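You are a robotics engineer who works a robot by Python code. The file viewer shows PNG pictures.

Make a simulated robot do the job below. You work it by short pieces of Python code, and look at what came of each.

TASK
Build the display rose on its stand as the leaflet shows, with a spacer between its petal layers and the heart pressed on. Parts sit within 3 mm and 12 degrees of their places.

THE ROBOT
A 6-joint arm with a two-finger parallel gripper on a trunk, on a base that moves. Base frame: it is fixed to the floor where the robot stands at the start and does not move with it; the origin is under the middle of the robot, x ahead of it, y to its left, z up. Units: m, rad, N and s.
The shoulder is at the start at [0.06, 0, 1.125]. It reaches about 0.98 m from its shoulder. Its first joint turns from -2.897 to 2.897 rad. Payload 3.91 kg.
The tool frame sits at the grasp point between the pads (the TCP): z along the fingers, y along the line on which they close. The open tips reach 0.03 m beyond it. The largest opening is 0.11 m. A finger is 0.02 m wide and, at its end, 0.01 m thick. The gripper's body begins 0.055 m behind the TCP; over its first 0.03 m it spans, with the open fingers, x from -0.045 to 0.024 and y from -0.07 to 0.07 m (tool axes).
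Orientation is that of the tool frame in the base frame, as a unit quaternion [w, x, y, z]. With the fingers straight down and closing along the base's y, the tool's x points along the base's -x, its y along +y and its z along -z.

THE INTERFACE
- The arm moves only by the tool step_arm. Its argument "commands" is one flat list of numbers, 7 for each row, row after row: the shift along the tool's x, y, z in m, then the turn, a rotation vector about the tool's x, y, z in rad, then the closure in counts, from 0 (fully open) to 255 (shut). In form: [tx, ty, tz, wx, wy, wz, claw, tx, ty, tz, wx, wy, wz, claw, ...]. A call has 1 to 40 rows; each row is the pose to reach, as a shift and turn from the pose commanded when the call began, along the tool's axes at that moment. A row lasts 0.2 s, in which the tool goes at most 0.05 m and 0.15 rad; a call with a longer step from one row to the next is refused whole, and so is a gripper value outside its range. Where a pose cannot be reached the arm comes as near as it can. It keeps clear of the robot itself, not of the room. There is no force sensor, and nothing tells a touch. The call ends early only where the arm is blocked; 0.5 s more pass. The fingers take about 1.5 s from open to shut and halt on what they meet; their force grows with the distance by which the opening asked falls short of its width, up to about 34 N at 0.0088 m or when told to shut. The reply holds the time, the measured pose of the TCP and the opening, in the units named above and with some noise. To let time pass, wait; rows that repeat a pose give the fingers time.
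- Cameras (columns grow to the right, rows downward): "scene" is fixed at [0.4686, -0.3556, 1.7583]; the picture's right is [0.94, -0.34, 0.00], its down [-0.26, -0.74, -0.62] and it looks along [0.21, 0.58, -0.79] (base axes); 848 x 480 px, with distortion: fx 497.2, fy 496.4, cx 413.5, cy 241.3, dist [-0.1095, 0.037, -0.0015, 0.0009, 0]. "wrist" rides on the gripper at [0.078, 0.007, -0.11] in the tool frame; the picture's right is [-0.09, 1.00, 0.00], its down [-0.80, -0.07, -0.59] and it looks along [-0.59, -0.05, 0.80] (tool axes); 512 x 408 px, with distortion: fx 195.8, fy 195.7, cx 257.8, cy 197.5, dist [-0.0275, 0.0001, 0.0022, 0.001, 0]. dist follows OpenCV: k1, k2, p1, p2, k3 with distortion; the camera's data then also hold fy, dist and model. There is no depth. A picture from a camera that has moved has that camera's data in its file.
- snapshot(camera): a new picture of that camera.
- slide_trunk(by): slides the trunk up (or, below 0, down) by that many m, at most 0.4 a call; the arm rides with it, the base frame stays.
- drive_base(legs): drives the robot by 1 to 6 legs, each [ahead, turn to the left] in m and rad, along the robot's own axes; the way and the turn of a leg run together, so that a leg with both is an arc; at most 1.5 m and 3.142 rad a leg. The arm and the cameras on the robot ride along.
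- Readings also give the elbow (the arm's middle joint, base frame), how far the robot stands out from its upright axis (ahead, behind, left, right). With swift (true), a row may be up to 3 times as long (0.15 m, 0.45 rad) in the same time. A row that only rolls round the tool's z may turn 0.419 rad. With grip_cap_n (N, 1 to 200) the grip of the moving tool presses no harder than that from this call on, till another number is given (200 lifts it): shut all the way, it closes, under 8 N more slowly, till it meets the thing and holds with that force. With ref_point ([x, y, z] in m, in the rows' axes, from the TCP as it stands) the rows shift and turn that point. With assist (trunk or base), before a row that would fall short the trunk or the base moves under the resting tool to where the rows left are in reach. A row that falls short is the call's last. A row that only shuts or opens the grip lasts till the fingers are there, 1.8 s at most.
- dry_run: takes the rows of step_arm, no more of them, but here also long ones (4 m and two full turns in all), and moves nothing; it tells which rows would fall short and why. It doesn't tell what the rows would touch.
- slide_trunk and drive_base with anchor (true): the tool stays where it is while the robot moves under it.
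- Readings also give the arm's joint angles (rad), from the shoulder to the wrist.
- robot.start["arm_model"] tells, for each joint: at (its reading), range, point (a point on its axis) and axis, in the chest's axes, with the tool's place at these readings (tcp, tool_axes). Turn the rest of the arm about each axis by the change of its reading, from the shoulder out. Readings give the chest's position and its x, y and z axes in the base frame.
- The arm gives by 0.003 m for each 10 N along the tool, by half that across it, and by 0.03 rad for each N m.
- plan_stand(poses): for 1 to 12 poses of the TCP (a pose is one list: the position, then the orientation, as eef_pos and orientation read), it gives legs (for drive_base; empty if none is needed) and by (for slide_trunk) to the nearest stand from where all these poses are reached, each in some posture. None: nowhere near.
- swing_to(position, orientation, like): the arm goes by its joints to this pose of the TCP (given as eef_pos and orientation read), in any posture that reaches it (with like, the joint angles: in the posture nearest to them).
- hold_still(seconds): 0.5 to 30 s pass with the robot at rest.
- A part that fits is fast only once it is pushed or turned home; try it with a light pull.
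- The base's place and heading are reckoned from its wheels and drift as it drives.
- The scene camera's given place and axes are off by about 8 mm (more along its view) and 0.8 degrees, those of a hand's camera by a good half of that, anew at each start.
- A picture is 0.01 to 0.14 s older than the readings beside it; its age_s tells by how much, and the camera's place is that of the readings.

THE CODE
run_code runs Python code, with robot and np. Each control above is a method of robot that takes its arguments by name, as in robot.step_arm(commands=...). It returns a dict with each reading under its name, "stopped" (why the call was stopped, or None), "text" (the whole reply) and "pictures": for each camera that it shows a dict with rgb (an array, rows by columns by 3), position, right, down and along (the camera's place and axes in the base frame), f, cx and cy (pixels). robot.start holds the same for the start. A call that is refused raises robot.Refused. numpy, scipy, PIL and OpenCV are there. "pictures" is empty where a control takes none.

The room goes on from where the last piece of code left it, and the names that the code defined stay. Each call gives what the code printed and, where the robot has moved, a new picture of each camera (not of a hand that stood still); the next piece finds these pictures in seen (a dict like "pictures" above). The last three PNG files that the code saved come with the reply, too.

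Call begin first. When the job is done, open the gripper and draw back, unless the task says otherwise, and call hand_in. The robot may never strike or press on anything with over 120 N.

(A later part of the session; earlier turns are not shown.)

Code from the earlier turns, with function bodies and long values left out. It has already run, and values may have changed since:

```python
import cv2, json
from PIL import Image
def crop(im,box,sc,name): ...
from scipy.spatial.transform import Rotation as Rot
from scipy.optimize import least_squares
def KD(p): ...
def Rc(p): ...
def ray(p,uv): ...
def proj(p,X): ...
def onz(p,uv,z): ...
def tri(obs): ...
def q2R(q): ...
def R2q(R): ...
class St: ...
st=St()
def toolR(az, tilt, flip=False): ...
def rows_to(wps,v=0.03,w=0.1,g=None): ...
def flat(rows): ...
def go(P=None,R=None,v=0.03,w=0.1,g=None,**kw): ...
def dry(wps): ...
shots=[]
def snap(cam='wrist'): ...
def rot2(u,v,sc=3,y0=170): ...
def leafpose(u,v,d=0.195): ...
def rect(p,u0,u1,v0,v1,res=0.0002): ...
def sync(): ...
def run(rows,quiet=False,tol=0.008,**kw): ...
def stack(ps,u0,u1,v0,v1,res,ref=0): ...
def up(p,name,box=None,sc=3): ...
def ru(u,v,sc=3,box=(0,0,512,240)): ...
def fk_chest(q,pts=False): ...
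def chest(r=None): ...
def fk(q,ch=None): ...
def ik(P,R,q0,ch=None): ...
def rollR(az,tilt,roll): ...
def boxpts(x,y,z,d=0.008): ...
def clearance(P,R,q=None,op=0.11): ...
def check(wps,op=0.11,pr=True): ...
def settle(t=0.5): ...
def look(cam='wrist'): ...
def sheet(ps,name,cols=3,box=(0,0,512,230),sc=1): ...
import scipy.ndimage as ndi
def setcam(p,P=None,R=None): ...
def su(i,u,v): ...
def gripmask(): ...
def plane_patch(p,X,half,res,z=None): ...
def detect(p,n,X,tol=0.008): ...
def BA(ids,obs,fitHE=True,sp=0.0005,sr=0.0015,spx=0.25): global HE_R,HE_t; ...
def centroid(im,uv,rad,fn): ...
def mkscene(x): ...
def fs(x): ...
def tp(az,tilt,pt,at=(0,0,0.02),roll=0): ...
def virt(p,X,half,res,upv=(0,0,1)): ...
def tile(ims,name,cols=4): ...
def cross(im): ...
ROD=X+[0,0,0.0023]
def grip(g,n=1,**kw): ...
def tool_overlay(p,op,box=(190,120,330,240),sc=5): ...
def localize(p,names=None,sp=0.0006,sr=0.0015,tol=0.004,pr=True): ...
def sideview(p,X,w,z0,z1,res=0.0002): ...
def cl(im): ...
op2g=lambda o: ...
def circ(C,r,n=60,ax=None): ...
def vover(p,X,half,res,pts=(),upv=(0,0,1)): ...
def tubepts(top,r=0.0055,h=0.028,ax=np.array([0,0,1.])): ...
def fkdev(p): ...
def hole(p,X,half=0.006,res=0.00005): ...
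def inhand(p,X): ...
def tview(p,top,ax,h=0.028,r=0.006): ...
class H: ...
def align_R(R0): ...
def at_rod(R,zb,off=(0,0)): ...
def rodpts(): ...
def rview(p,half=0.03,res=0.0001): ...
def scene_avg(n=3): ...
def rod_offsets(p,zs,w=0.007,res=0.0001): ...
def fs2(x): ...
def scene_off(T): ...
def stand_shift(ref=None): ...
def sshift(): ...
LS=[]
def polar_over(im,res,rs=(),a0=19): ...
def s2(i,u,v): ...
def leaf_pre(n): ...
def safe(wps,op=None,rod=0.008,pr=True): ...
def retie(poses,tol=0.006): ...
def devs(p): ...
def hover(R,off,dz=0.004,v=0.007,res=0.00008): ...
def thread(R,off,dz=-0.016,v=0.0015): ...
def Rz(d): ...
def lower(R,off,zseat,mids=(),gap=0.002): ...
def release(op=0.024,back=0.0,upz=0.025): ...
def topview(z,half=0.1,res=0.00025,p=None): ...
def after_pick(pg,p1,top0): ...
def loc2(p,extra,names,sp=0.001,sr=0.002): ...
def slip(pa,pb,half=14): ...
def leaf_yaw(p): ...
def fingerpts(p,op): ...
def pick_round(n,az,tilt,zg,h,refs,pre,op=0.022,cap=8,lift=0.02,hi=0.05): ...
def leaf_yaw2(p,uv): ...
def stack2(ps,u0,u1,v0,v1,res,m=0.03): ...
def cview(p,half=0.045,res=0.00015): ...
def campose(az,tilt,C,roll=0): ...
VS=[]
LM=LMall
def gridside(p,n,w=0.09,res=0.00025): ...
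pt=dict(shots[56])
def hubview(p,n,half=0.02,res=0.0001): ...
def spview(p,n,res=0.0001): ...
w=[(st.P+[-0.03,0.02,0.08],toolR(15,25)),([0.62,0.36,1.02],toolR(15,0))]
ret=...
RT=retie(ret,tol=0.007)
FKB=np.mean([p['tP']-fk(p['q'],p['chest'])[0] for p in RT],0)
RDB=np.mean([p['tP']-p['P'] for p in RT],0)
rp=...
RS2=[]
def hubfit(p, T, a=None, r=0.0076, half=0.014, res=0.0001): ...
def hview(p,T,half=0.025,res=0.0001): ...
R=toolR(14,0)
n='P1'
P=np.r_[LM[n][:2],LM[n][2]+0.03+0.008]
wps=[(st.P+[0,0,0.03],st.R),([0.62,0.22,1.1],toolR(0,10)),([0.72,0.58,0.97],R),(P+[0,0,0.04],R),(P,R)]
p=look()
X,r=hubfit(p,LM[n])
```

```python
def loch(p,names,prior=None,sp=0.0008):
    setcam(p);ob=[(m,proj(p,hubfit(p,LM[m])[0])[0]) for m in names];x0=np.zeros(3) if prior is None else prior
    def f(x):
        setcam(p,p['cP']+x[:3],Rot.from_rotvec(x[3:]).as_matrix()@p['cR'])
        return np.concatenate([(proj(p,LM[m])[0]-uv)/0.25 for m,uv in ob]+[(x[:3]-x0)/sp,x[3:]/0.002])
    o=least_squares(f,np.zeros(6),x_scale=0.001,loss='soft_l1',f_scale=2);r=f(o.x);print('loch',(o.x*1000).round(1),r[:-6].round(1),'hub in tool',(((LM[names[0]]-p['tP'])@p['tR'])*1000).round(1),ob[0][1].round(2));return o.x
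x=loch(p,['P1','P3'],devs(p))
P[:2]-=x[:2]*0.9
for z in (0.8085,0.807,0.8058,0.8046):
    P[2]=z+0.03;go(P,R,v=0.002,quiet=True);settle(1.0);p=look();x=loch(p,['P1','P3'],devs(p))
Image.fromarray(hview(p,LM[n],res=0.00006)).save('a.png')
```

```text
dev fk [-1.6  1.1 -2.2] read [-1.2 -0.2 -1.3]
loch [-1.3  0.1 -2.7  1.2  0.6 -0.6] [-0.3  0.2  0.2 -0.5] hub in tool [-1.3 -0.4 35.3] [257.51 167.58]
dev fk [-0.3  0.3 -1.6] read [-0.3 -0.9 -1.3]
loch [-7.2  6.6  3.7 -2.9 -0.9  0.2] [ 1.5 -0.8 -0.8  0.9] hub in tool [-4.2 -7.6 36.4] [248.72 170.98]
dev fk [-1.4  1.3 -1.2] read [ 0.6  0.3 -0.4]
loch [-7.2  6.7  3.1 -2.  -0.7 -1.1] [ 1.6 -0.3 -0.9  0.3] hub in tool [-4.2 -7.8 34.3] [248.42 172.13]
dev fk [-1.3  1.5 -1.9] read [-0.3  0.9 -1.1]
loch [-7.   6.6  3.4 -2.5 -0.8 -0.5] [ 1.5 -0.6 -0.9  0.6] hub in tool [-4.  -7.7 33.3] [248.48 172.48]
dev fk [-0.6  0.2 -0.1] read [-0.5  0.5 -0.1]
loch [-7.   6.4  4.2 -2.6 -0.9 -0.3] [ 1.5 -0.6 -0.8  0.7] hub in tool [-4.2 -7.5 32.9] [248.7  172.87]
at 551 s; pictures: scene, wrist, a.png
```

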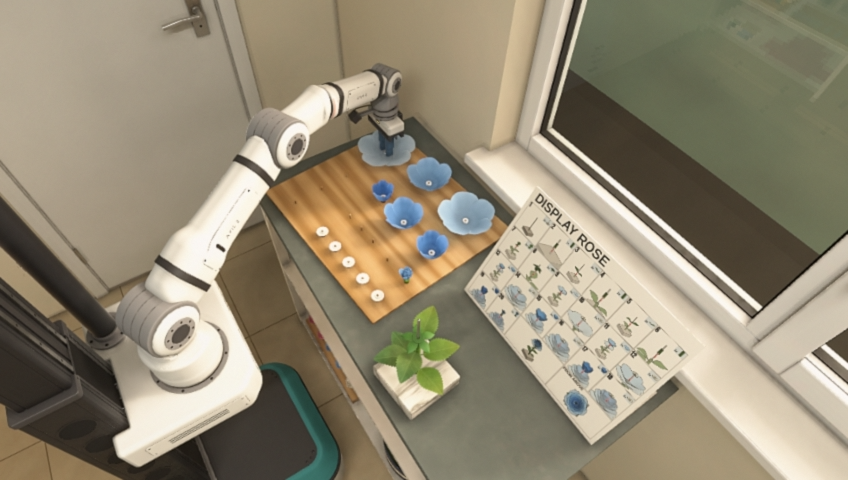

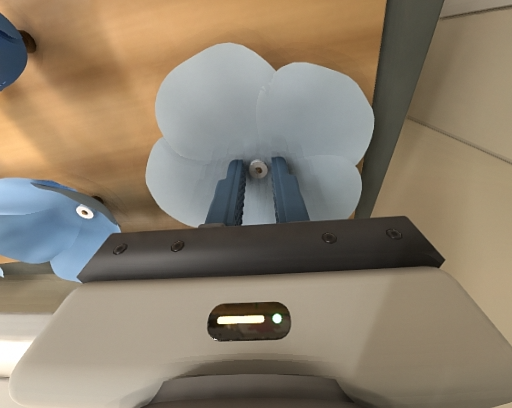

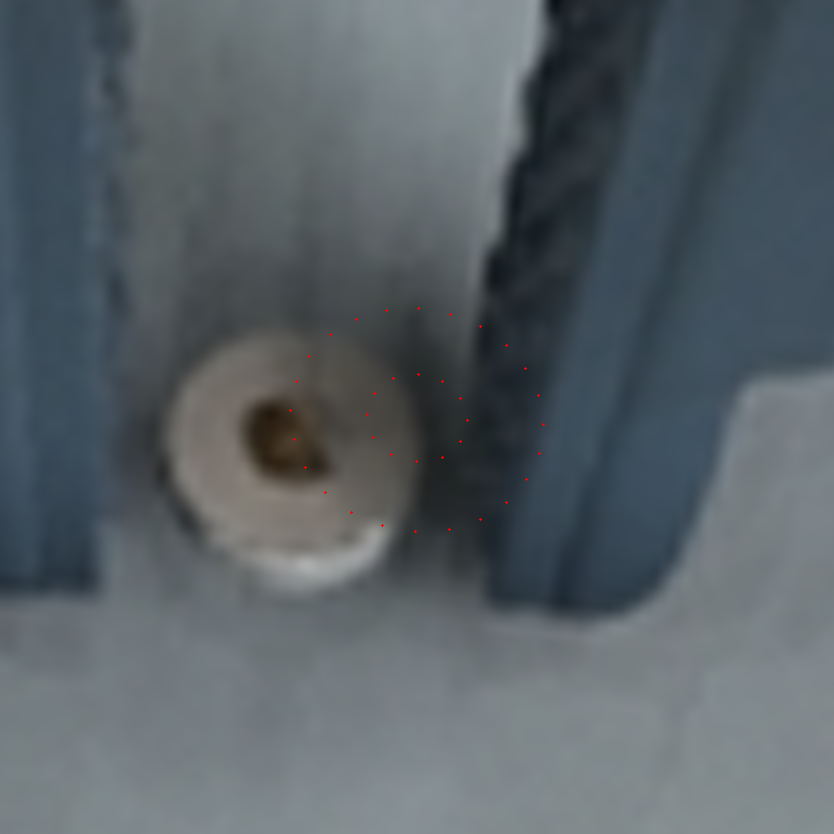

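```python
def hubfit(p,T,half=0.014,res=0.0001,rng=0.0055,r1=0.003,r2=0.0068):
    im,W,UV=plane_patch(p,T,half,res);f=np.log(im.astype(np.float32).mean(2)+5)
    k=int(r2/res)+1;g=np.arange(-k,k+1)*res;rr=np.hypot(*np.meshgrid(g,g));t=np.zeros_like(rr,np.float32);t[rr<r1]=-1;an=(rr>r1+0.0004)&(rr<r2);t[an]=(rr<r1).sum()/an.sum()
    cc=cv2.matchTemplate(f,t,cv2.TM_CCORR);c=cc.shape[0]//2;q=min(int(rng/res),c);sub=cc[c-q:c+q+1,c-q:c+q+1];j=np.unravel_index(sub.argmax(),sub.shape)
    return W[j[0]+c-q+k,j[1]+c-q+k],float(sub.max()/(rr<r1).sum())
for q in shots[-5:]: loch(q,['P1','P3'],devs(q));print('tip z',q['tP'][2]-0.03)
Image.fromarray(hview(q,LM[n],res=0.00006)).save('a.png')
```

```text
dev fk [-1.6  1.1 -2.2] read [-1.2 -0.2 -1.3]
loch [-1.2 -0.  -2.8  1.3  0.7 -0.7] [-0.4  0.2  0.3 -0.6] hub in tool [-1.2 -0.3 35.2] [257.68 167.51]
tip z 0.8110542920420443
dev fk [-0.3  0.3 -1.6] read [-0.3 -0.9 -1.3]
loch [-0.4 -0.3 -1.9  0.6  0.3  0. ] [-0.2 -0.1  0.2 -0.2] hub in tool [ 0.6  0.5 30.7] [258.49 168.06]
tip z 0.8066133947895515
dev fk [-1.4  1.3 -1.2] read [ 0.6  0.3 -0.4]
loch [-1.1  0.1 -2.2  0.7  0.5 -0. ] [-0.3 -0.1  0.2 -0.2] hub in tool [ 0.1 -0.1 29. ] [257.81 169.86]
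tip z 0.8048485515140049
dev fk [-1.3  1.5 -1.9] read [-0.3  0.9 -1.1]
loch [-0.8  0.2 -1.8  0.3  0.2  0.1] [-0.3 -0.1  0.1 -0.1] hub in tool [ 0.4 -0.1 28.1] [257.79 170.  ]
tip z 0.80400371310017
dev fk [-0.6  0.2 -0.1] read [-0.5  0.5 -0.1]
loch [-0.7  0.1 -0.9  0.8  0.4 -0.4] [-0.1  0.1  0.1 -0.3] hub in tool [ 0.4  0.1 27.8] [257.91 170.06]
tip z 0.8037171019718762
at 551 s; pictures: a.png
```

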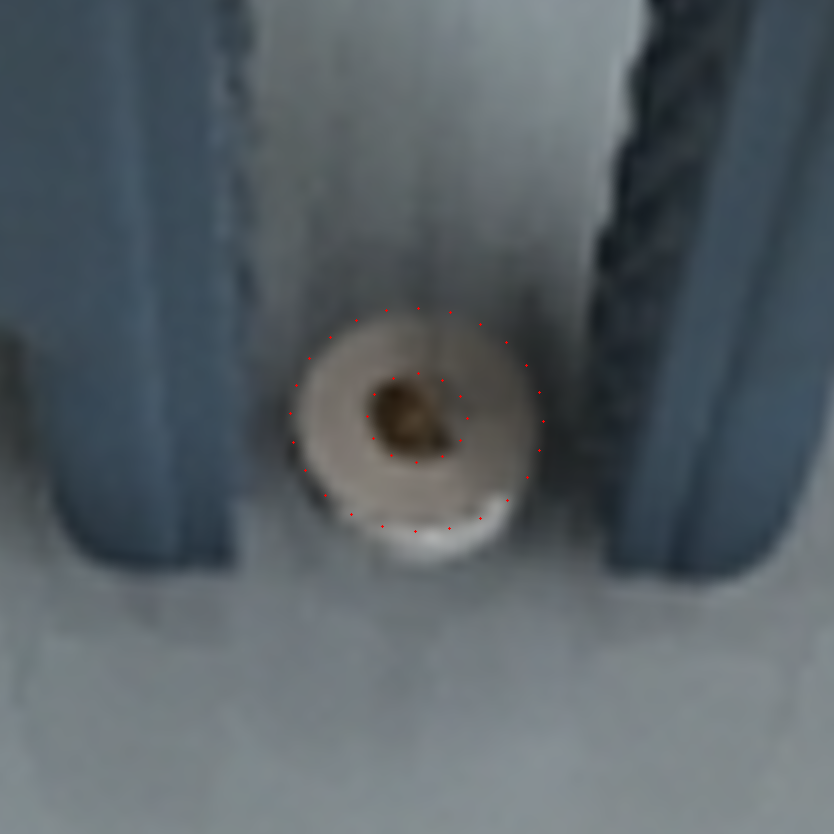

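```python
pg=q
grip(255,grip_cap_n=10);r=settle(1.0);print(r['opening']);p1=look();loch(p1,['P1','P3'],devs(p1))
H.top=(LM['P1']-p1['tP'])@p1['tR'];H.ax=np.array([0,0,1.])@p1['tR'];H.h=0.005;H.r=0.0076
go(st.P+[0,0,0.005],v=0.001,quiet=True);r=settle(1.0);print(r['opening']);p2=setcam(look());devs(p2)
tile([hview(q,inhand(q,H.top),0.02,0.00008) for q in (p1,p2)],'a.png',2)
def inhand_shift(pa,pb,T=None):
    T=H.top if T is None else T
    return proj(pb,hubfit(pb,inhand(pb,T))[0])[0]-proj(pa,hubfit(pa,inhand(pa,T))[0])[0]
print(inhand_shift(p1,p2))
```

```text
0.0138
dev fk [-1.4  0.6 -1. ] read [-1.3 -0.3 -0.4]
loch [-1.7  0.4 -0.6 -0.9 -0.3  1.2] [ 0.1 -0.6 -0.   0.6] hub in tool [-0.4 -0.4 28.2] [257.35 171.01]
0.0137
dev fk [-1.   1.3 -1.7] read [ 0.5  0.3 -1.6]
[ 0.0212 -0.1112]
at 555 s; pictures: scene, wrist, a.png
```

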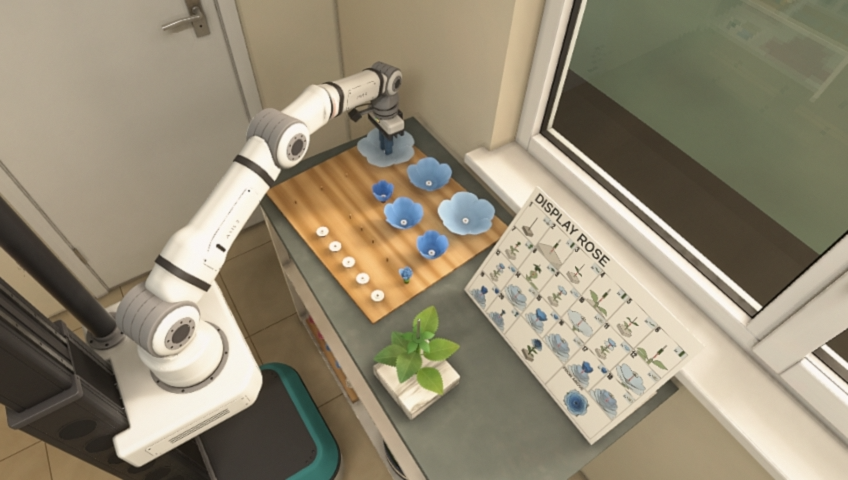

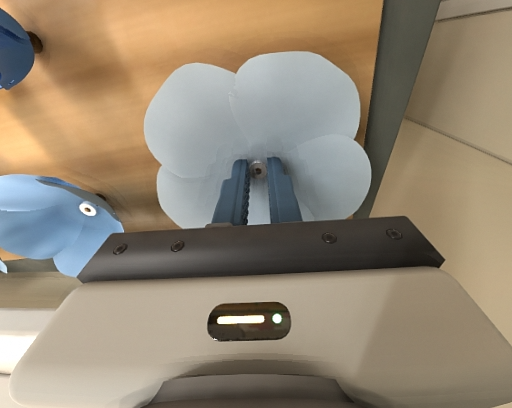

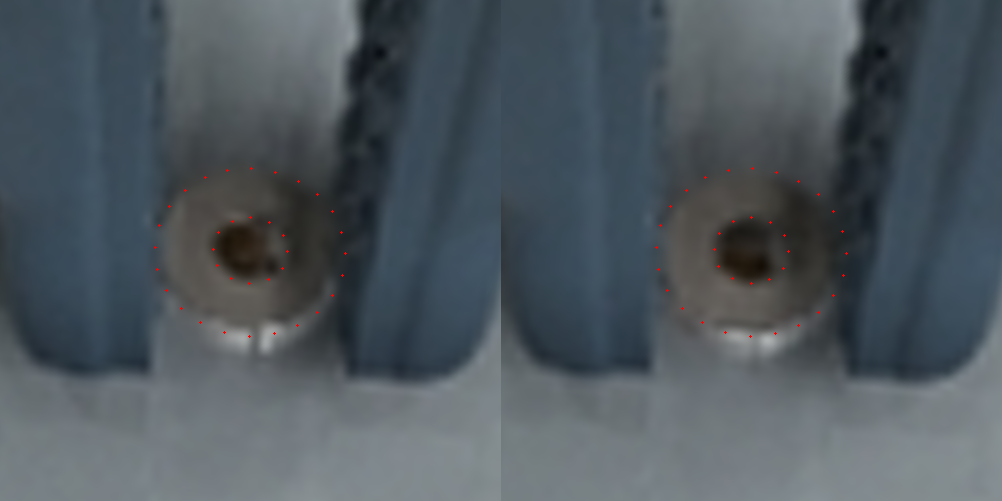

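```python
def blue(p):
    if 'blue' not in p:
        f=p['rgb'].astype(np.float32);p['blue']=(f[...,2]-f[...,0])/(f[...,2]+f[...,0]+20)
    return p['blue']
def gmask(p):
    m=np.zeros((408,512),np.uint8)
    if p.get('cam')!='wrist': return np.zeros(p['rgb'].shape[:2],bool)
    cv2.fillPoly(m,[np.array([(0,300),(75,262),(100,226),(410,211),(450,262),(512,300),(512,408),(0,408)])],1)
    op=p.get('op',0.11)
    for s_ in (-1,1):
        for zs_,t in (((0.031,0.012),0.011),((0.017,-0.055),0.022)):
            pts=np.array([[x,s_*(op/2+tt),z] for x in (-.011,.011) for tt in (-0.001,t) for z in zs_])
            cv2.fillConvexPoly(m,cv2.convexHull(proj(pt,pts).round().astype(np.int32)),1)
    return cv2.dilate(m,np.ones((5,5),np.uint8))>0
_look=look
def look(cam='wrist'):
    p=_look(cam);p['op']=st.last['opening'];return p
def bil(a,uv): return ndi.map_coordinates(a,[uv[...,1],uv[...,0]],order=1,mode='nearest')
def edges(p,X,C,rng):
    uv=proj(p,X);t=np.roll(uv,-1,0)-np.roll(uv,1,0);t/=np.linalg.norm(t,axis=1)[:,None]+1e-9;nrm=np.c_[t[:,1],-t[:,0]]
    if np.mean(np.sum(nrm*(uv-uv.mean(0)),1))<0: nrm=-nrm
    s_=np.arange(-rng-2,rng+2.01,0.25);S=uv[:,None]+s_[None,:,None]*nrm[:,None];b=bil(blue(p),S)
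    if 'gm' not in p: p['gm']=gmask(p).astype(np.float32)
    d=b[:,:-8]-b[:,8:];sc=s_[4:-4];ok=(b[:,:-8]>-0.01)&(b[:,8:]<0.0);d2=np.where(ok,d,0)-0.002*np.abs(sc);j=d2.argmax(1);i=np.arange(len(X))
    w=np.maximum(d-0.6*d[i,j][:,None],0)*(np.abs(sc[None]-sc[j][:,None])<1.6);so_=(w*sc).sum(1)/(w.sum(1)+1e-9);E=uv+so_[:,None]*nrm
    Hh,Ww=p['rgb'].shape[:2]
    good=(d2[i,j]>0.045)&(bil(p['gm'],E)<0.1)&(E[:,0]>3)&(E[:,0]<Ww-4)&(E[:,1]>3)&(E[:,1]<Hh-4)&(np.abs(so_)<rng)
    return E,nrm,good
NK=90;TH=np.arange(NK)*2*np.pi/NK
RIM={}
def rimpts(r,z): return np.c_[r*np.cos(TH),r*np.sin(TH),z]
def fitrim(n,views,r0,z0,dr,dz):
    lob=np.abs(np.cos(2.5*(TH-np.radians(1))))**0.6
    r=r0-dr*(1-lob);z=z0-dz*(1-lob)-LM[n][2];ri,zi=r.copy(),z.copy()
    for rng_mm in (8,6,4,3,2,1.5,1.2):
        A=[];b=[];X=rimpts(r,z)+LM[n];res=[]
        for p in views:
            sc=p['f']/np.linalg.norm(LM[n]-p['position']);E,nrm,good=edges(p,X,LM[n],max(1.5,rng_mm*1e-3*sc*1.2));uv=proj(p,X)
            Jr=np.sum((proj(p,rimpts(r+1e-4,z)+LM[n])-uv)*nrm,1)/1e-4;Jz=np.sum((proj(p,X+[0,0,1e-4])-uv)*nrm,1)/1e-4;e=np.sum((E-uv)*nrm,1)
            for i in np.nonzero(good)[0]:
                w=1/0.4/np.sqrt(1+(e[i]/(0.25*rng_mm*1e-3*sc+0.3))**2);row=np.zeros(2*NK);row[i]=Jr[i]*w;row[NK+i]=Jz[i]*w;A.append(row);b.append(e[i]*w);res.append(e[i])
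        D2=np.eye(NK)*2-np.roll(np.eye(NK),1,0)-np.roll(np.eye(NK),-1,0);Z=np.zeros((NK,NK));I=np.eye(NK);sm=0.0003 if rng_mm>5 else 0.0007
        A=np.vstack([np.array(A),np.hstack([D2,Z])/sm,np.hstack([Z,D2])/(sm*0.5),np.hstack([I,Z])/0.01,np.hstack([Z,I])/0.005]);b=np.r_[b,-D2@(r-ri)/sm,-D2@(z-zi)/(sm*0.5),(ri-r)/0.01,(zi-z)/0.005]
        x=np.linalg.lstsq(A,b,rcond=None)[0];r=r+x[:NK];z=z+x[NK:]
    RIM[n]=rimpts(r,z);print(n,len(res),'rms px',np.std(res).round(2),'r',r.min().round(4),r.max().round(4),'z',z.min().round(4),z.max().round(4))
def viewsof(n,maxd=0.4,minel=14):
    out=[]
    for p in shots[21:39]+LS+VS+RT:
        d=LM[n]-p['position'];uv=proj(p,LM[n])[0]
        if d@p['along']>0.1 and 0<uv[0]<512 and 0<uv[1]<230 and np.linalg.norm(d)<maxd and np.degrees(np.arcsin(-d[2]/np.linalg.norm(d)))>minel: out.append(p)
    return out
for q in shots[-7:-2]: q['op']=0.0205
p1['op']=p2['op']=0.0138
PV={}
for n,a in dict(P1=(0.081,0.821,0.013,0.004),P2=(0.069,0.834,0.012,0.007),P3=(0.058,0.843,0.010,0.009),P4=(0.047,0.849,0.007,0.010),P5=(0.036,0.847,0.005,0.010),P6=(0.026,0.838,0.003,0.008)).items():
    PV[n]=viewsof(n,minel=14 if n=='P1' else 30)+([shots[-7],pg] if n=='P1' else []);fitrim(n,PV[n],*a)
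def rimview(p,n,T=None,Rm=None,half=None):
    T=LM[n] if T is None else T;X=RIM[n]@(np.eye(3) if Rm is None else Rm).T+T;half=half or np.linalg.norm(RIM[n][:,:2],axis=1).max()*1.35
    return vover(p,X.mean(0),half,half/200,[X,circ(T,0.007,12)],(0,0,1) if p['along'][2]>-0.95 else (1,0,0))[:400,:400]
tile([rimview(shots[i],n) for n,i in [('P1',147),('P1',148),('P1',152),('P1',pg['id']),('P2',143),('P2',153),('P3',145),('P3',152),('P4',144),('P4',153),('P5',142),('P5',154),('P6',146),('P6',152),('P4',149),('P6',149)]],'a.png',4)
```

```text
P1 1277 rms px 0.51 r 0.0688 0.0841 z 0.0127 0.0179
P2 767 rms px 0.27 r 0.0609 0.0724 z 0.0213 0.0303
P3 768 rms px 0.32 r 0.0515 0.0614 z 0.0268 0.0387
P4 1463 rms px 0.35 r 0.044 0.0497 z 0.0294 0.0419
P5 1031 rms px 0.42 r 0.0343 0.0381 z 0.0282 0.0412
P6 1030 rms px 0.4 r 0.0247 0.028 z 0.0247 0.0352
at 555 s; pictures: a.png
```

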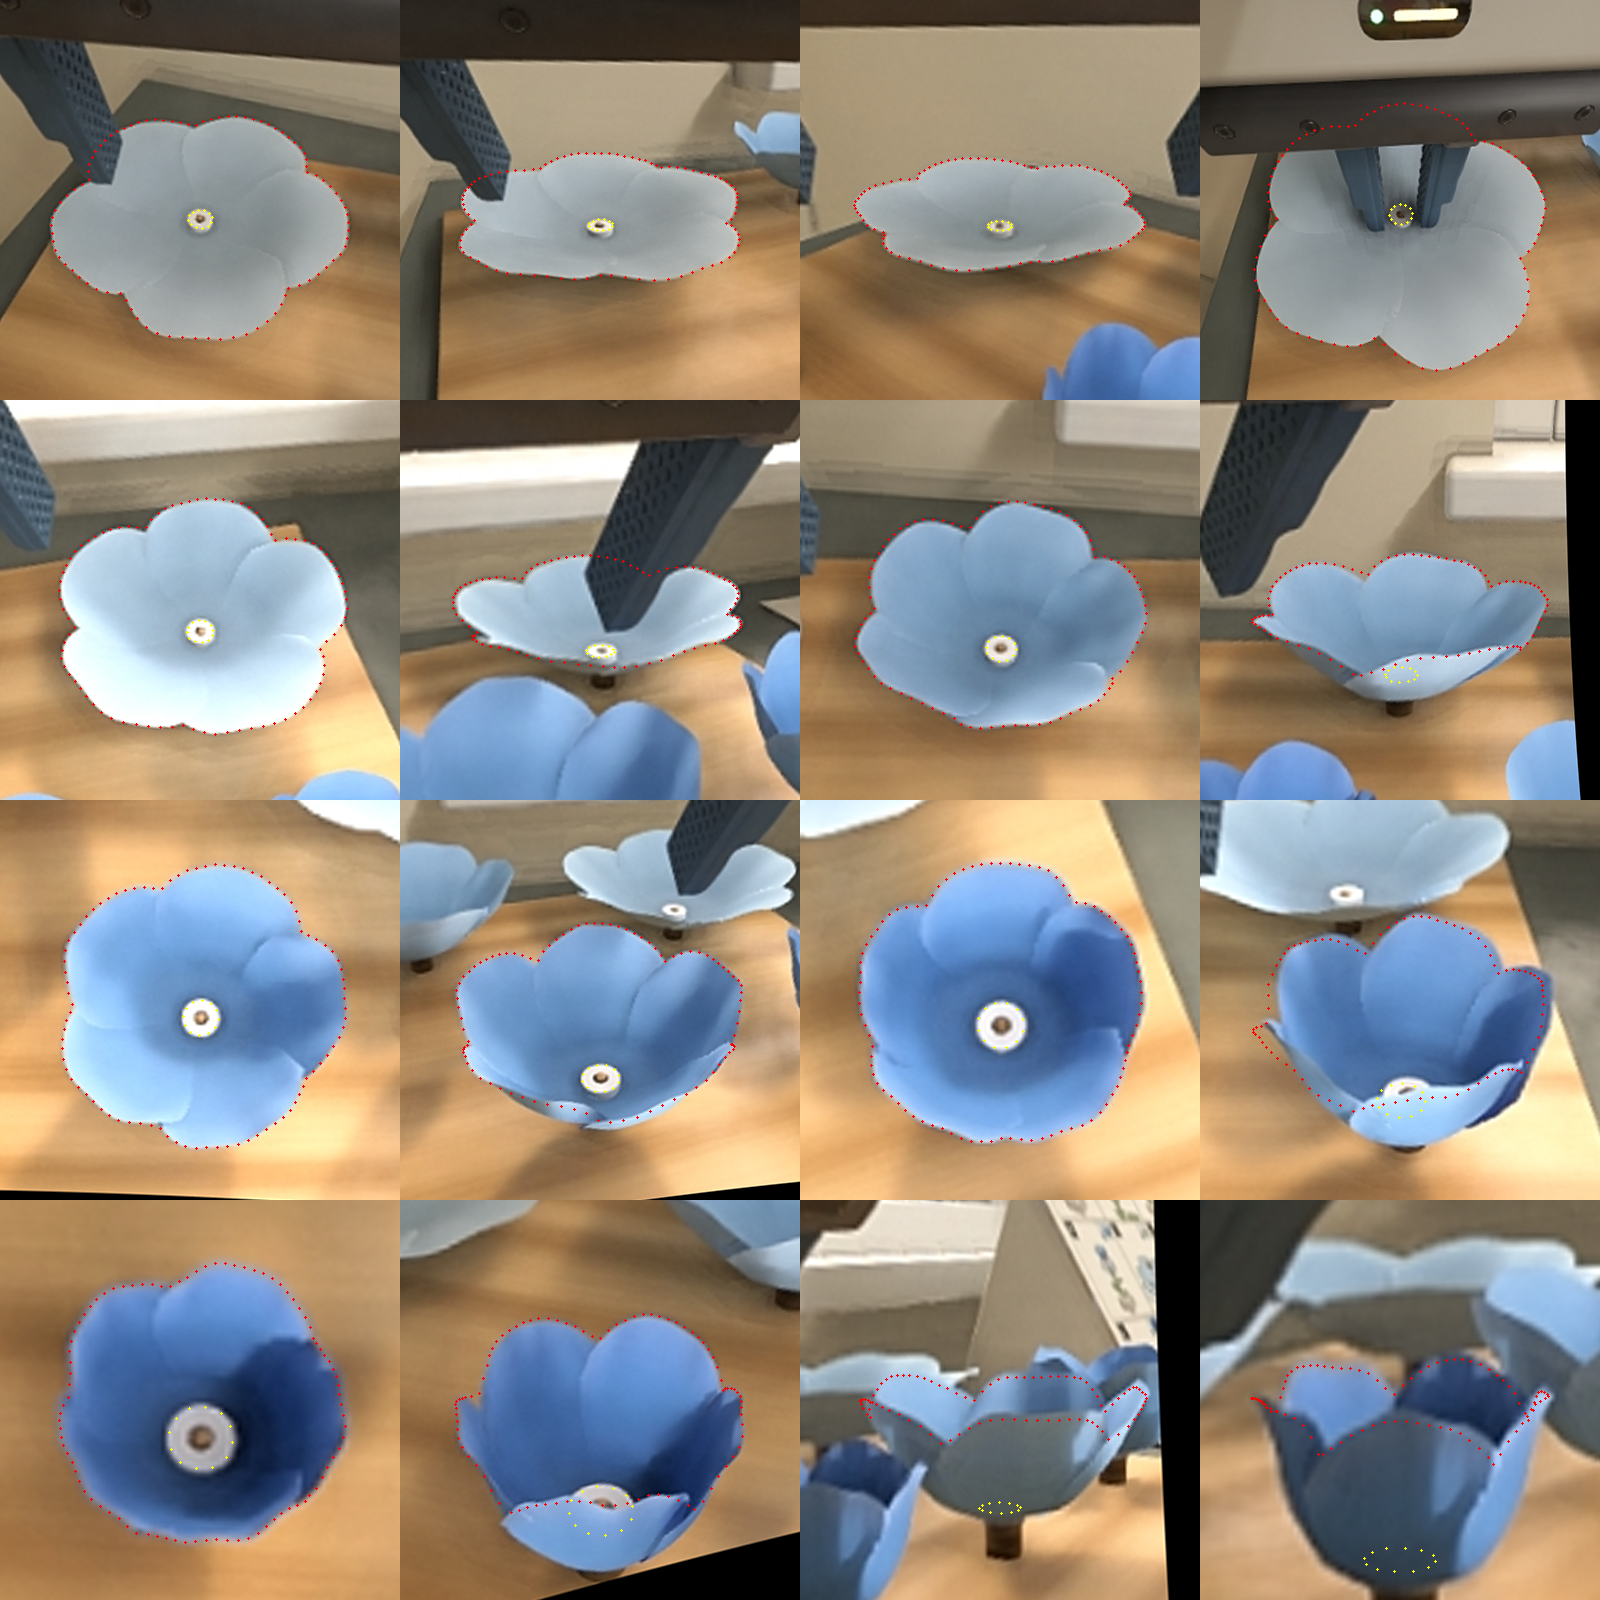

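```python
def fitpose(n,views,T0,R0,hubs=(),yaws=(0,),sT=(0.001,0.001,0.001),stilt=0.05,pr=True,rngs=(3,2,1.5,1.5)):
    best=None
    for y in yaws:
        Ry=R0@Rz(y);X=RIM[n]@Ry.T+T0;sc=0
        for p in views:
            E,nrm,good=edges(p,X,T0,3.0);e=np.sum((E-proj(p,X))*nrm,1);sc+=np.sum(np.exp(-e[good]**2/(2*1.2**2)))
        if best is None or sc>best[0]: best=(sc,Ry)
    R1=best[1];x=np.zeros(6)
    pose=lambda x:(T0+x[:3],Rot.from_rotvec(x[3:]).as_matrix()@R1)
    ax0=R0[:,2]
    for rng in rngs:
        T,Rm=pose(x);X=RIM[n]@Rm.T+T;ob=[(p,)+edges(p,X,T,rng) for p in views]
        def f(x):
            T,Rm=pose(x);X=RIM[n]@Rm.T+T
            return np.concatenate([np.sum((proj(p,X[g])-E[g])*nr[g],1)/0.5 for p,E,nr,g in ob if g.any()]+[(proj(p,T)[0]-uv)/0.1 for p,uv in hubs]+[x[:3]/np.array(sT),(Rm[:,2]-ax0)/stilt])
        o=least_squares(f,x,x_scale=0.001,loss='soft_l1',f_scale=1.5);x=o.x
    T,Rm=pose(x);npt=sum(g.sum() for *_,g in ob)
    if pr: print(n,'T',T.round(4),'yaw',np.degrees(np.arctan2(Rm[1,0],Rm[0,0])).round(1),'axis deg',np.degrees(Rm[:2,2]).round(1),'n',npt,'rms',(np.sqrt(np.mean(o.fun[:npt]**2))*0.5).round(2))
    return T,Rm
def held_fit(n,p,yaws=(0,),usehub=True):
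    T0=inhand(p,H.top);R0=p['tR']@H.R;hubs=[(p,proj(p,hubfit(p,T0)[0])[0])] if usehub else []
    T,Rm=fitpose(n,[p],T0,R0,hubs,yaws)
    H.top=(T-p['tP'])@p['tR'];H.R=p['tR'].T@Rm;H.ax=H.R[:,2].copy();print('in hand',(H.top*1000).round(1),H.ax)
    return rimview(p,n,T,Rm)
H.R=p1['tR'].T.copy();a=held_fit('P1',p1,np.arange(-36,36,2));b=held_fit('P1',p2)
go(st.P+[0,0,0.012],v=0.002,quiet=True);r=settle(2.0);print(r['opening']);p3=setcam(look());c=held_fit('P1',p3)
tile([a,b,c],'a.png',3)
```

```text
P1 T [0.7634 0.6613 0.8061] yaw 17.7 axis deg [0.2 0.3] n 57 rms 0.41
in hand [-0.6 -0.6 27.9] [-0.005   0.0034 -1.    ]
P1 T [0.765  0.6609 0.8113] yaw 18.0 axis deg [ 0.7 -1.1] n 57 rms 0.4
in hand [-0.6 -0.6 28.3] [-0.0072 -0.021  -0.9998]
0.0002
P1 T [0.7668 0.6606 0.8296] yaw 17.2 axis deg [-11.9  -1.3] n 17 rms 0.51
in hand [-2.2 -1.3 22. ] [ 0.207   0.0287 -0.9779]
at 559 s; pictures: scene, wrist, a.png
```

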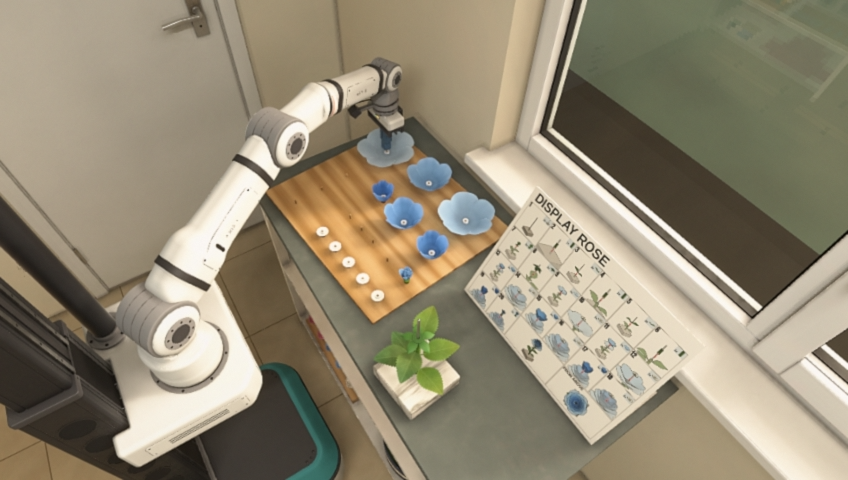

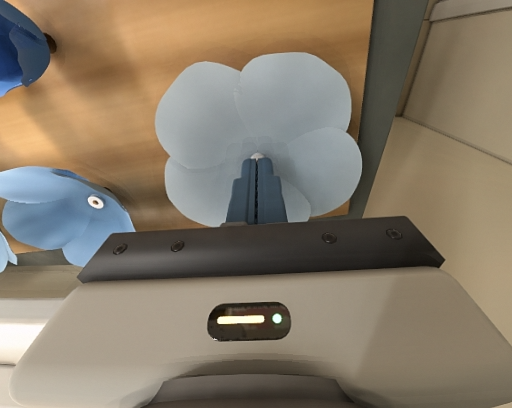

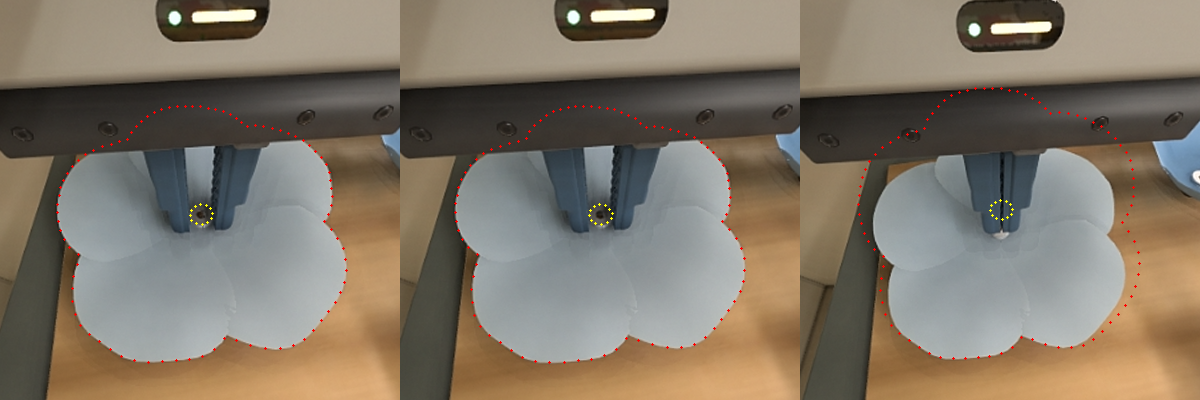

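```python
go(st.P+[-0.02,-0.005,0.06],g=0,quiet=True);settle(0.8);p=look();loch(p,['P3','P6'],devs(p));p['op']=0.11
go(st.P+[-0.06,-0.01,0.0],toolR(14,20),quiet=True);settle(0.8);pb=look();loch(pb,['P3'],devs(pb))
hubs=[(q,proj(q,hubfit(q,LM['P1'])[0])[0]) for q in (p,pb)]
T1p,R1p=fitpose('P1',[p,pb],LM['P1'],np.eye(3),hubs,np.arange(0,36,2))
tile([rimview(q,'P1',T1p,R1p) for q in (p,pb)],'a.png',2)
def lobe(n,k):
    a0=np.radians(1+72*k);d=(TH-a0+np.pi)%(2*np.pi)-np.pi;m=np.abs(d)<np.radians(30);X=RIM[n][m];r=np.hypot(X[:,0],X[:,1])
    A=np.c_[np.ones(m.sum()),r-r.max(),d[m]*r];c=np.linalg.lstsq(A,X[:,2],rcond=None)[0]
    return r.max(),np.degrees(d[m][r.argmax()]),c[0],np.degrees(np.arctan(c[1])),np.degrees(np.arctan(c[2])),np.std(A@c-X[:,2])
for n in ('P1','P2','P3'):
    for k in range(5): print(n,1+72*k,np.round(lobe(n,k),4))
```

```text
dev fk [0.3 0.9 0.7] read [ 0.7  1.5 -0.2]
loch [-0.9  1.7 -0.6  1.4  0.6 -1.1] [ 0.1 -0.1  0.3 -0.3] hub in tool [ -50.6 -167.   105.3] [133.78 185.8 ]
dev fk [0.2 0.2 0.1] read [-0.1  0.3 -1.1]
loch [-0.4  1.2 -2.3  1.9  1.6  0.4] [ 0.6 -0.8] hub in tool [ -68.6 -171.3  135.1] [146.42 185.51]
P1 T [0.7635 0.6621 0.8065] yaw 17.2 axis deg [0.4 0.6] n 157 rms 0.38
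P1 1 [ 0.0834  7.      0.0164 12.0891  0.805   0.0003]
P1 73 [ 0.0841 -9.      0.017  13.0695  3.9249  0.0006]
P1 145 [  0.0822 -13.       0.0156   3.8003   0.5191   0.0003]
P1 217 [0.0813 7.     0.0159 3.4987 0.1876 0.0003]
P1 289 [ 0.081   7.      0.0171 12.7525  0.2504  0.0004]
P2 1 [  0.0724 -13.       0.03    31.1243   3.9747   0.0005]
P2 73 [ 0.0715 -1.      0.0302 44.0284 -0.6401  0.0003]
P2 145 [ 0.0719  7.      0.029  40.1513  0.3388  0.0006]
P2 217 [ 0.0713 -1.      0.0287 31.1643  0.186   0.0006]
P2 289 [ 0.0715  7.      0.0295 29.2361  0.2512  0.0001]
P3 1 [ 0.0613  3.      0.0361 24.9707  2.0574  0.0003]
P3 73 [ 0.0614 -9.      0.0376 40.9343  0.0948  0.0007]
P3 145 [  0.0608 -13.       0.0369  40.4775   3.716    0.0005]
P3 217 [ 0.059  -5.      0.0377 67.9355 -1.3278  0.0009]
P3 289 [ 0.0587 -9.      0.0398 65.2547  6.6886  0.0006]
at 563 s; pictures: scene, wrist, a.png
```

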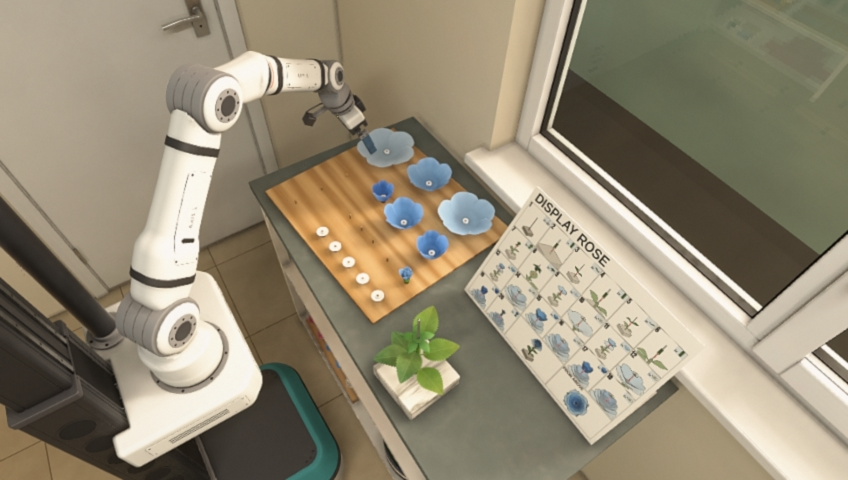

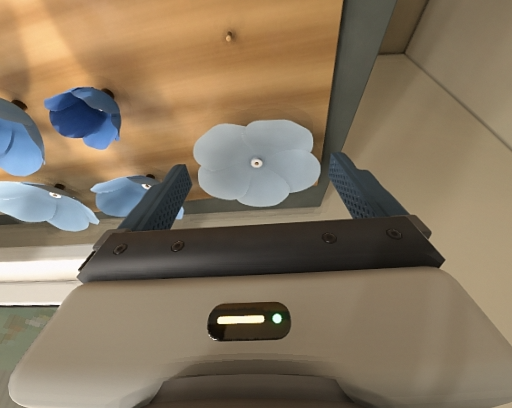

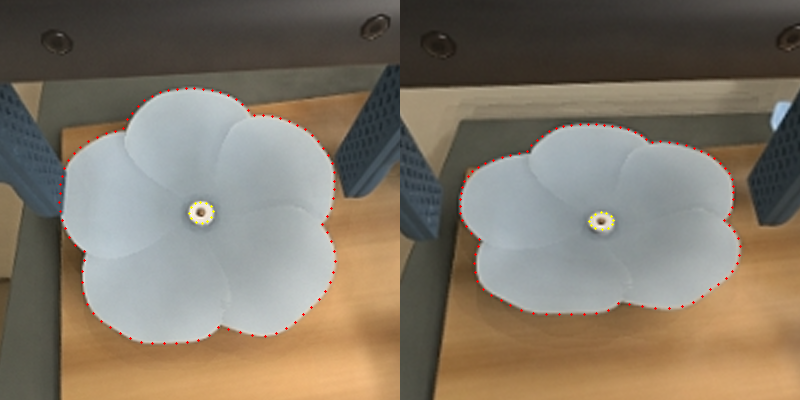

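```python
def pinch_pose(T,ang,r_rim,h_rim,slope,delta,roll,over=0.022):
    # T hub top; ang: lobe direction; rim r,h from the hub's underside; the layer is tipped by delta about its peg's far edge
    d=np.radians(delta);r=-0.006+(r_rim+0.006)*np.cos(d)-h_rim*np.sin(d);h=(r_rim+0.006)*np.sin(d)+h_rim*np.cos(d)
    u=np.array([np.cos(np.radians(ang)),np.sin(np.radians(ang)),0]);X=T-[0,0,0.005]+u*r+[0,0,h]
    R=rollR(ang-180,90-slope-delta,roll);return X-R[:,2]*(0.03-over),R
def rodpose(n,ang_world_from_pick,Pp,Rp,Tp,zb):
    Rm=Rz(ang_world_from_pick);return np.r_[ROD[:2],zb+0.005]+Rm@(Pp-Tp),Rm@Rp
for roll in (90,-90):
    Pp,Rp=pinch_pose(T1p,162,0.081,0.0205,15,7,roll)
    q,e=ik(Pp,Rp,[-0.9,0.8,0,1.4,-1.3,1.2,1.5-np.radians(roll)]);print(roll,Pp,Rp[:,0],q.round(2),round(e,4),clearance(Pp,Rp,q,0.033))
    for rot in (-17-72,-17+72):
        for zb in (1.06,0.968):
            Pr,Rq=rodpose('P1',rot,Pp,Rp,T1p,zb);q2,e=ik(Pr,Rq,q*[0,1,1,1,1,1,1] if rot<0 else [0.9,0.3,0,2,1.3,1.2,-1.5-np.radians(roll)]);print('   ',rot,zb,Pr,q2.round(2),round(e,4))
print(st.last['joint angles'])
```

```text
90 [0.6824 0.6884 0.8354] [ 0.309   0.9511 -0.    ] [-0.81  0.99  0.    1.42 -1.45  1.15 -2.37] 0.0 {'body_rod': np.float64(0.6385296682912301), 'body_z': np.float64(0.8022710924091271), 'fing_rod': np.float64(0.6572680919018148), 'fing_z': np.float64(0.7949999041147945), 'arm_rod': np.float64(0.4082581532327532)}
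    -89 1.06 [0.646  0.098  1.0939] [ 0.09  0.38  0.    1.73 -1.01  1.72 -2.47] 0.0
    -89 0.968 [0.646  0.098  1.0019] [ 0.09  0.5   0.    1.82 -0.99  1.61 -2.29] 0.0
    55 1.06 [ 0.553  -0.0349  1.0939] [ 1.26  0.14  0.    2.08  1.21  1.42 -0.63] 0.0
    55 0.968 [ 0.553  -0.0349  1.0019] [ 1.26  0.29  0.    2.18  1.25  1.33 -0.88] 0.0
-90 [0.6824 0.6884 0.8354] [-0.309  -0.9511 -0.    ] [-0.81  0.99  0.    1.42 -1.45  1.15  0.77] 0.0 {'body_rod': np.float64(0.5992189491133332), 'body_z': np.float64(0.8022710924091271), 'fing_rod': np.float64(0.6572680919018148), 'fing_z': np.float64(0.7949999041147945), 'arm_rod': np.float64(0.408257770260331)}
    -89 1.06 [0.646  0.098  1.0939] [ 0.09  0.38  0.    1.73 -1.01  1.72  0.67] 0.0
    -89 0.968 [0.646  0.098  1.0019] [ 0.09  0.5   0.    1.82 -0.99  1.61  0.85] 0.0
    55 1.06 [ 0.553  -0.0349  1.0939] [1.26 0.14 0.   2.08 1.21 1.42 2.51] 0.0
    55 0.968 [ 0.553  -0.0349  1.0019] [1.26 0.29 0.   2.18 1.25 1.33 2.26] 0.0
[-0.543, 0.648, 0.0, 1.477, -0.257, 0.733, 0.705]
at 563 s; pictures: none, as the robot has not moved
```

```python
Pp,Rp=pinch_pose(T1p,162,0.081,0.0205,15,7,-90)
Ppre=Pp-Rp[:,2]*0.04
wps=[([0.65,0.66,0.96],toolR(10,25)),(Ppre+[0,0,0.09],Rp),(Ppre+[0,0,0.015],Rp),(Ppre,Rp)]
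safe(wps+[(Pp,Rp)],op=0.033)
run(rows_to(wps[:3],0.025,0.08,g=op2g(0.033)),quiet=True);go(Ppre,Rp,v=0.005,quiet=True);settle(1.0);p=setcam(look());devs(p)
def pinchview(p,n,T,Rm,half=0.06,res=0.00012):
    op=p['op'];F=[inhand(p,np.array([[x,s_*op/2,z] for x in (-.01,.01) for z in (0.03,0.02,0.01,0.0)])) for s_ in (-1,1)]
    return vover(p,inhand(p,[0,0,0.035]),half,res,[RIM[n]@Rm.T+T,circ(T,0.007,16),np.vstack(F)])
Image.fromarray(pinchview(p,'P1',T1p,R1p,0.07)).save('a.png')
```

```text
{'body_rod': 0.559, 'body_z': 0.802, 'fing_rod': 0.598, 'fing_z': 0.795, 'arm_rod': 0.39, 'dq': np.float64(0.09), 'err': np.float64(0.0), 'j6': np.float64(0.74)} [-0.81  0.99  0.    1.42 -1.45  1.15  0.77]
dev fk [-0.8 -1.6  1.5] read [-1.9 -0.2  1.3]
at 571 s; pictures: scene, wrist, a.png
```

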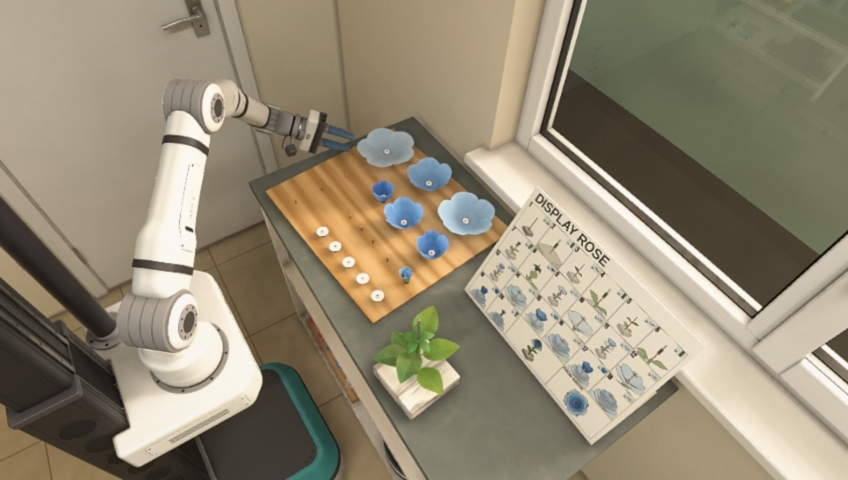

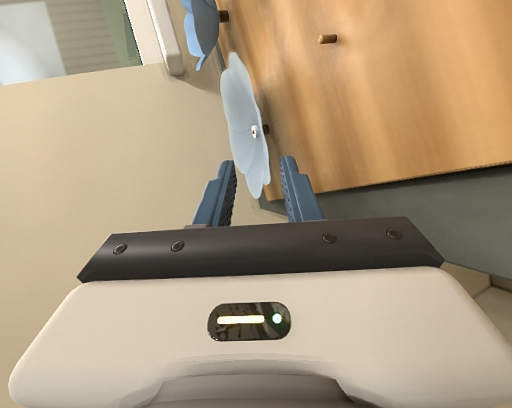

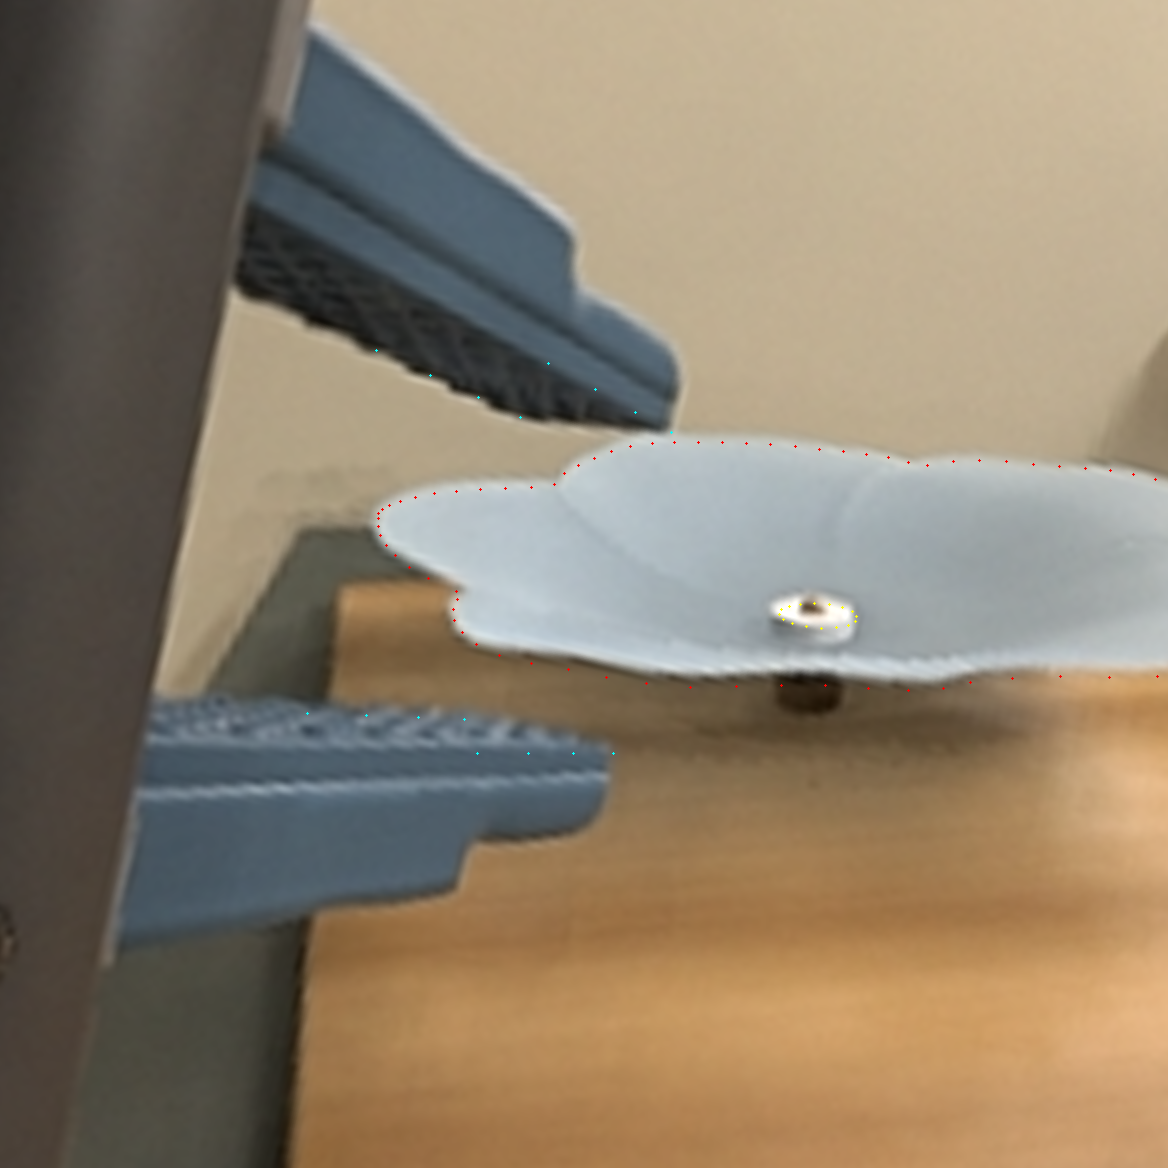

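```python
go(Pp,Rp,v=0.005,quiet=True);settle(0.8);p=setcam(look());devs(p);ims=[pinchview(p,'P1',T1p,R1p,0.07,0.0002)]
Tc,Rc_=T1p.copy(),R1p.copy()
tilt_axis=np.array([np.sin(np.radians(162)),-np.cos(np.radians(162)),0])
for op in (0.018,0.010,0.004):
    g0=st.g;g1=op2g(op);run([(st.P,st.R,g1)],quiet=True,grip_cap_n=7);settle(0.8);p=setcam(look());print(op,st.last['opening'])
    ims.append(pinchview(p,'P1',T1p,R1p,0.07,0.0002))
tile(ims,'a.png',2)
```

```text
dev fk [-0.9  0.1 -0.1] read [-1.2 -0.  -0.6]
0.018 0.022
0.01 0.0105
0.004 0.0049
at 579 s; pictures: scene, wrist, a.png
```

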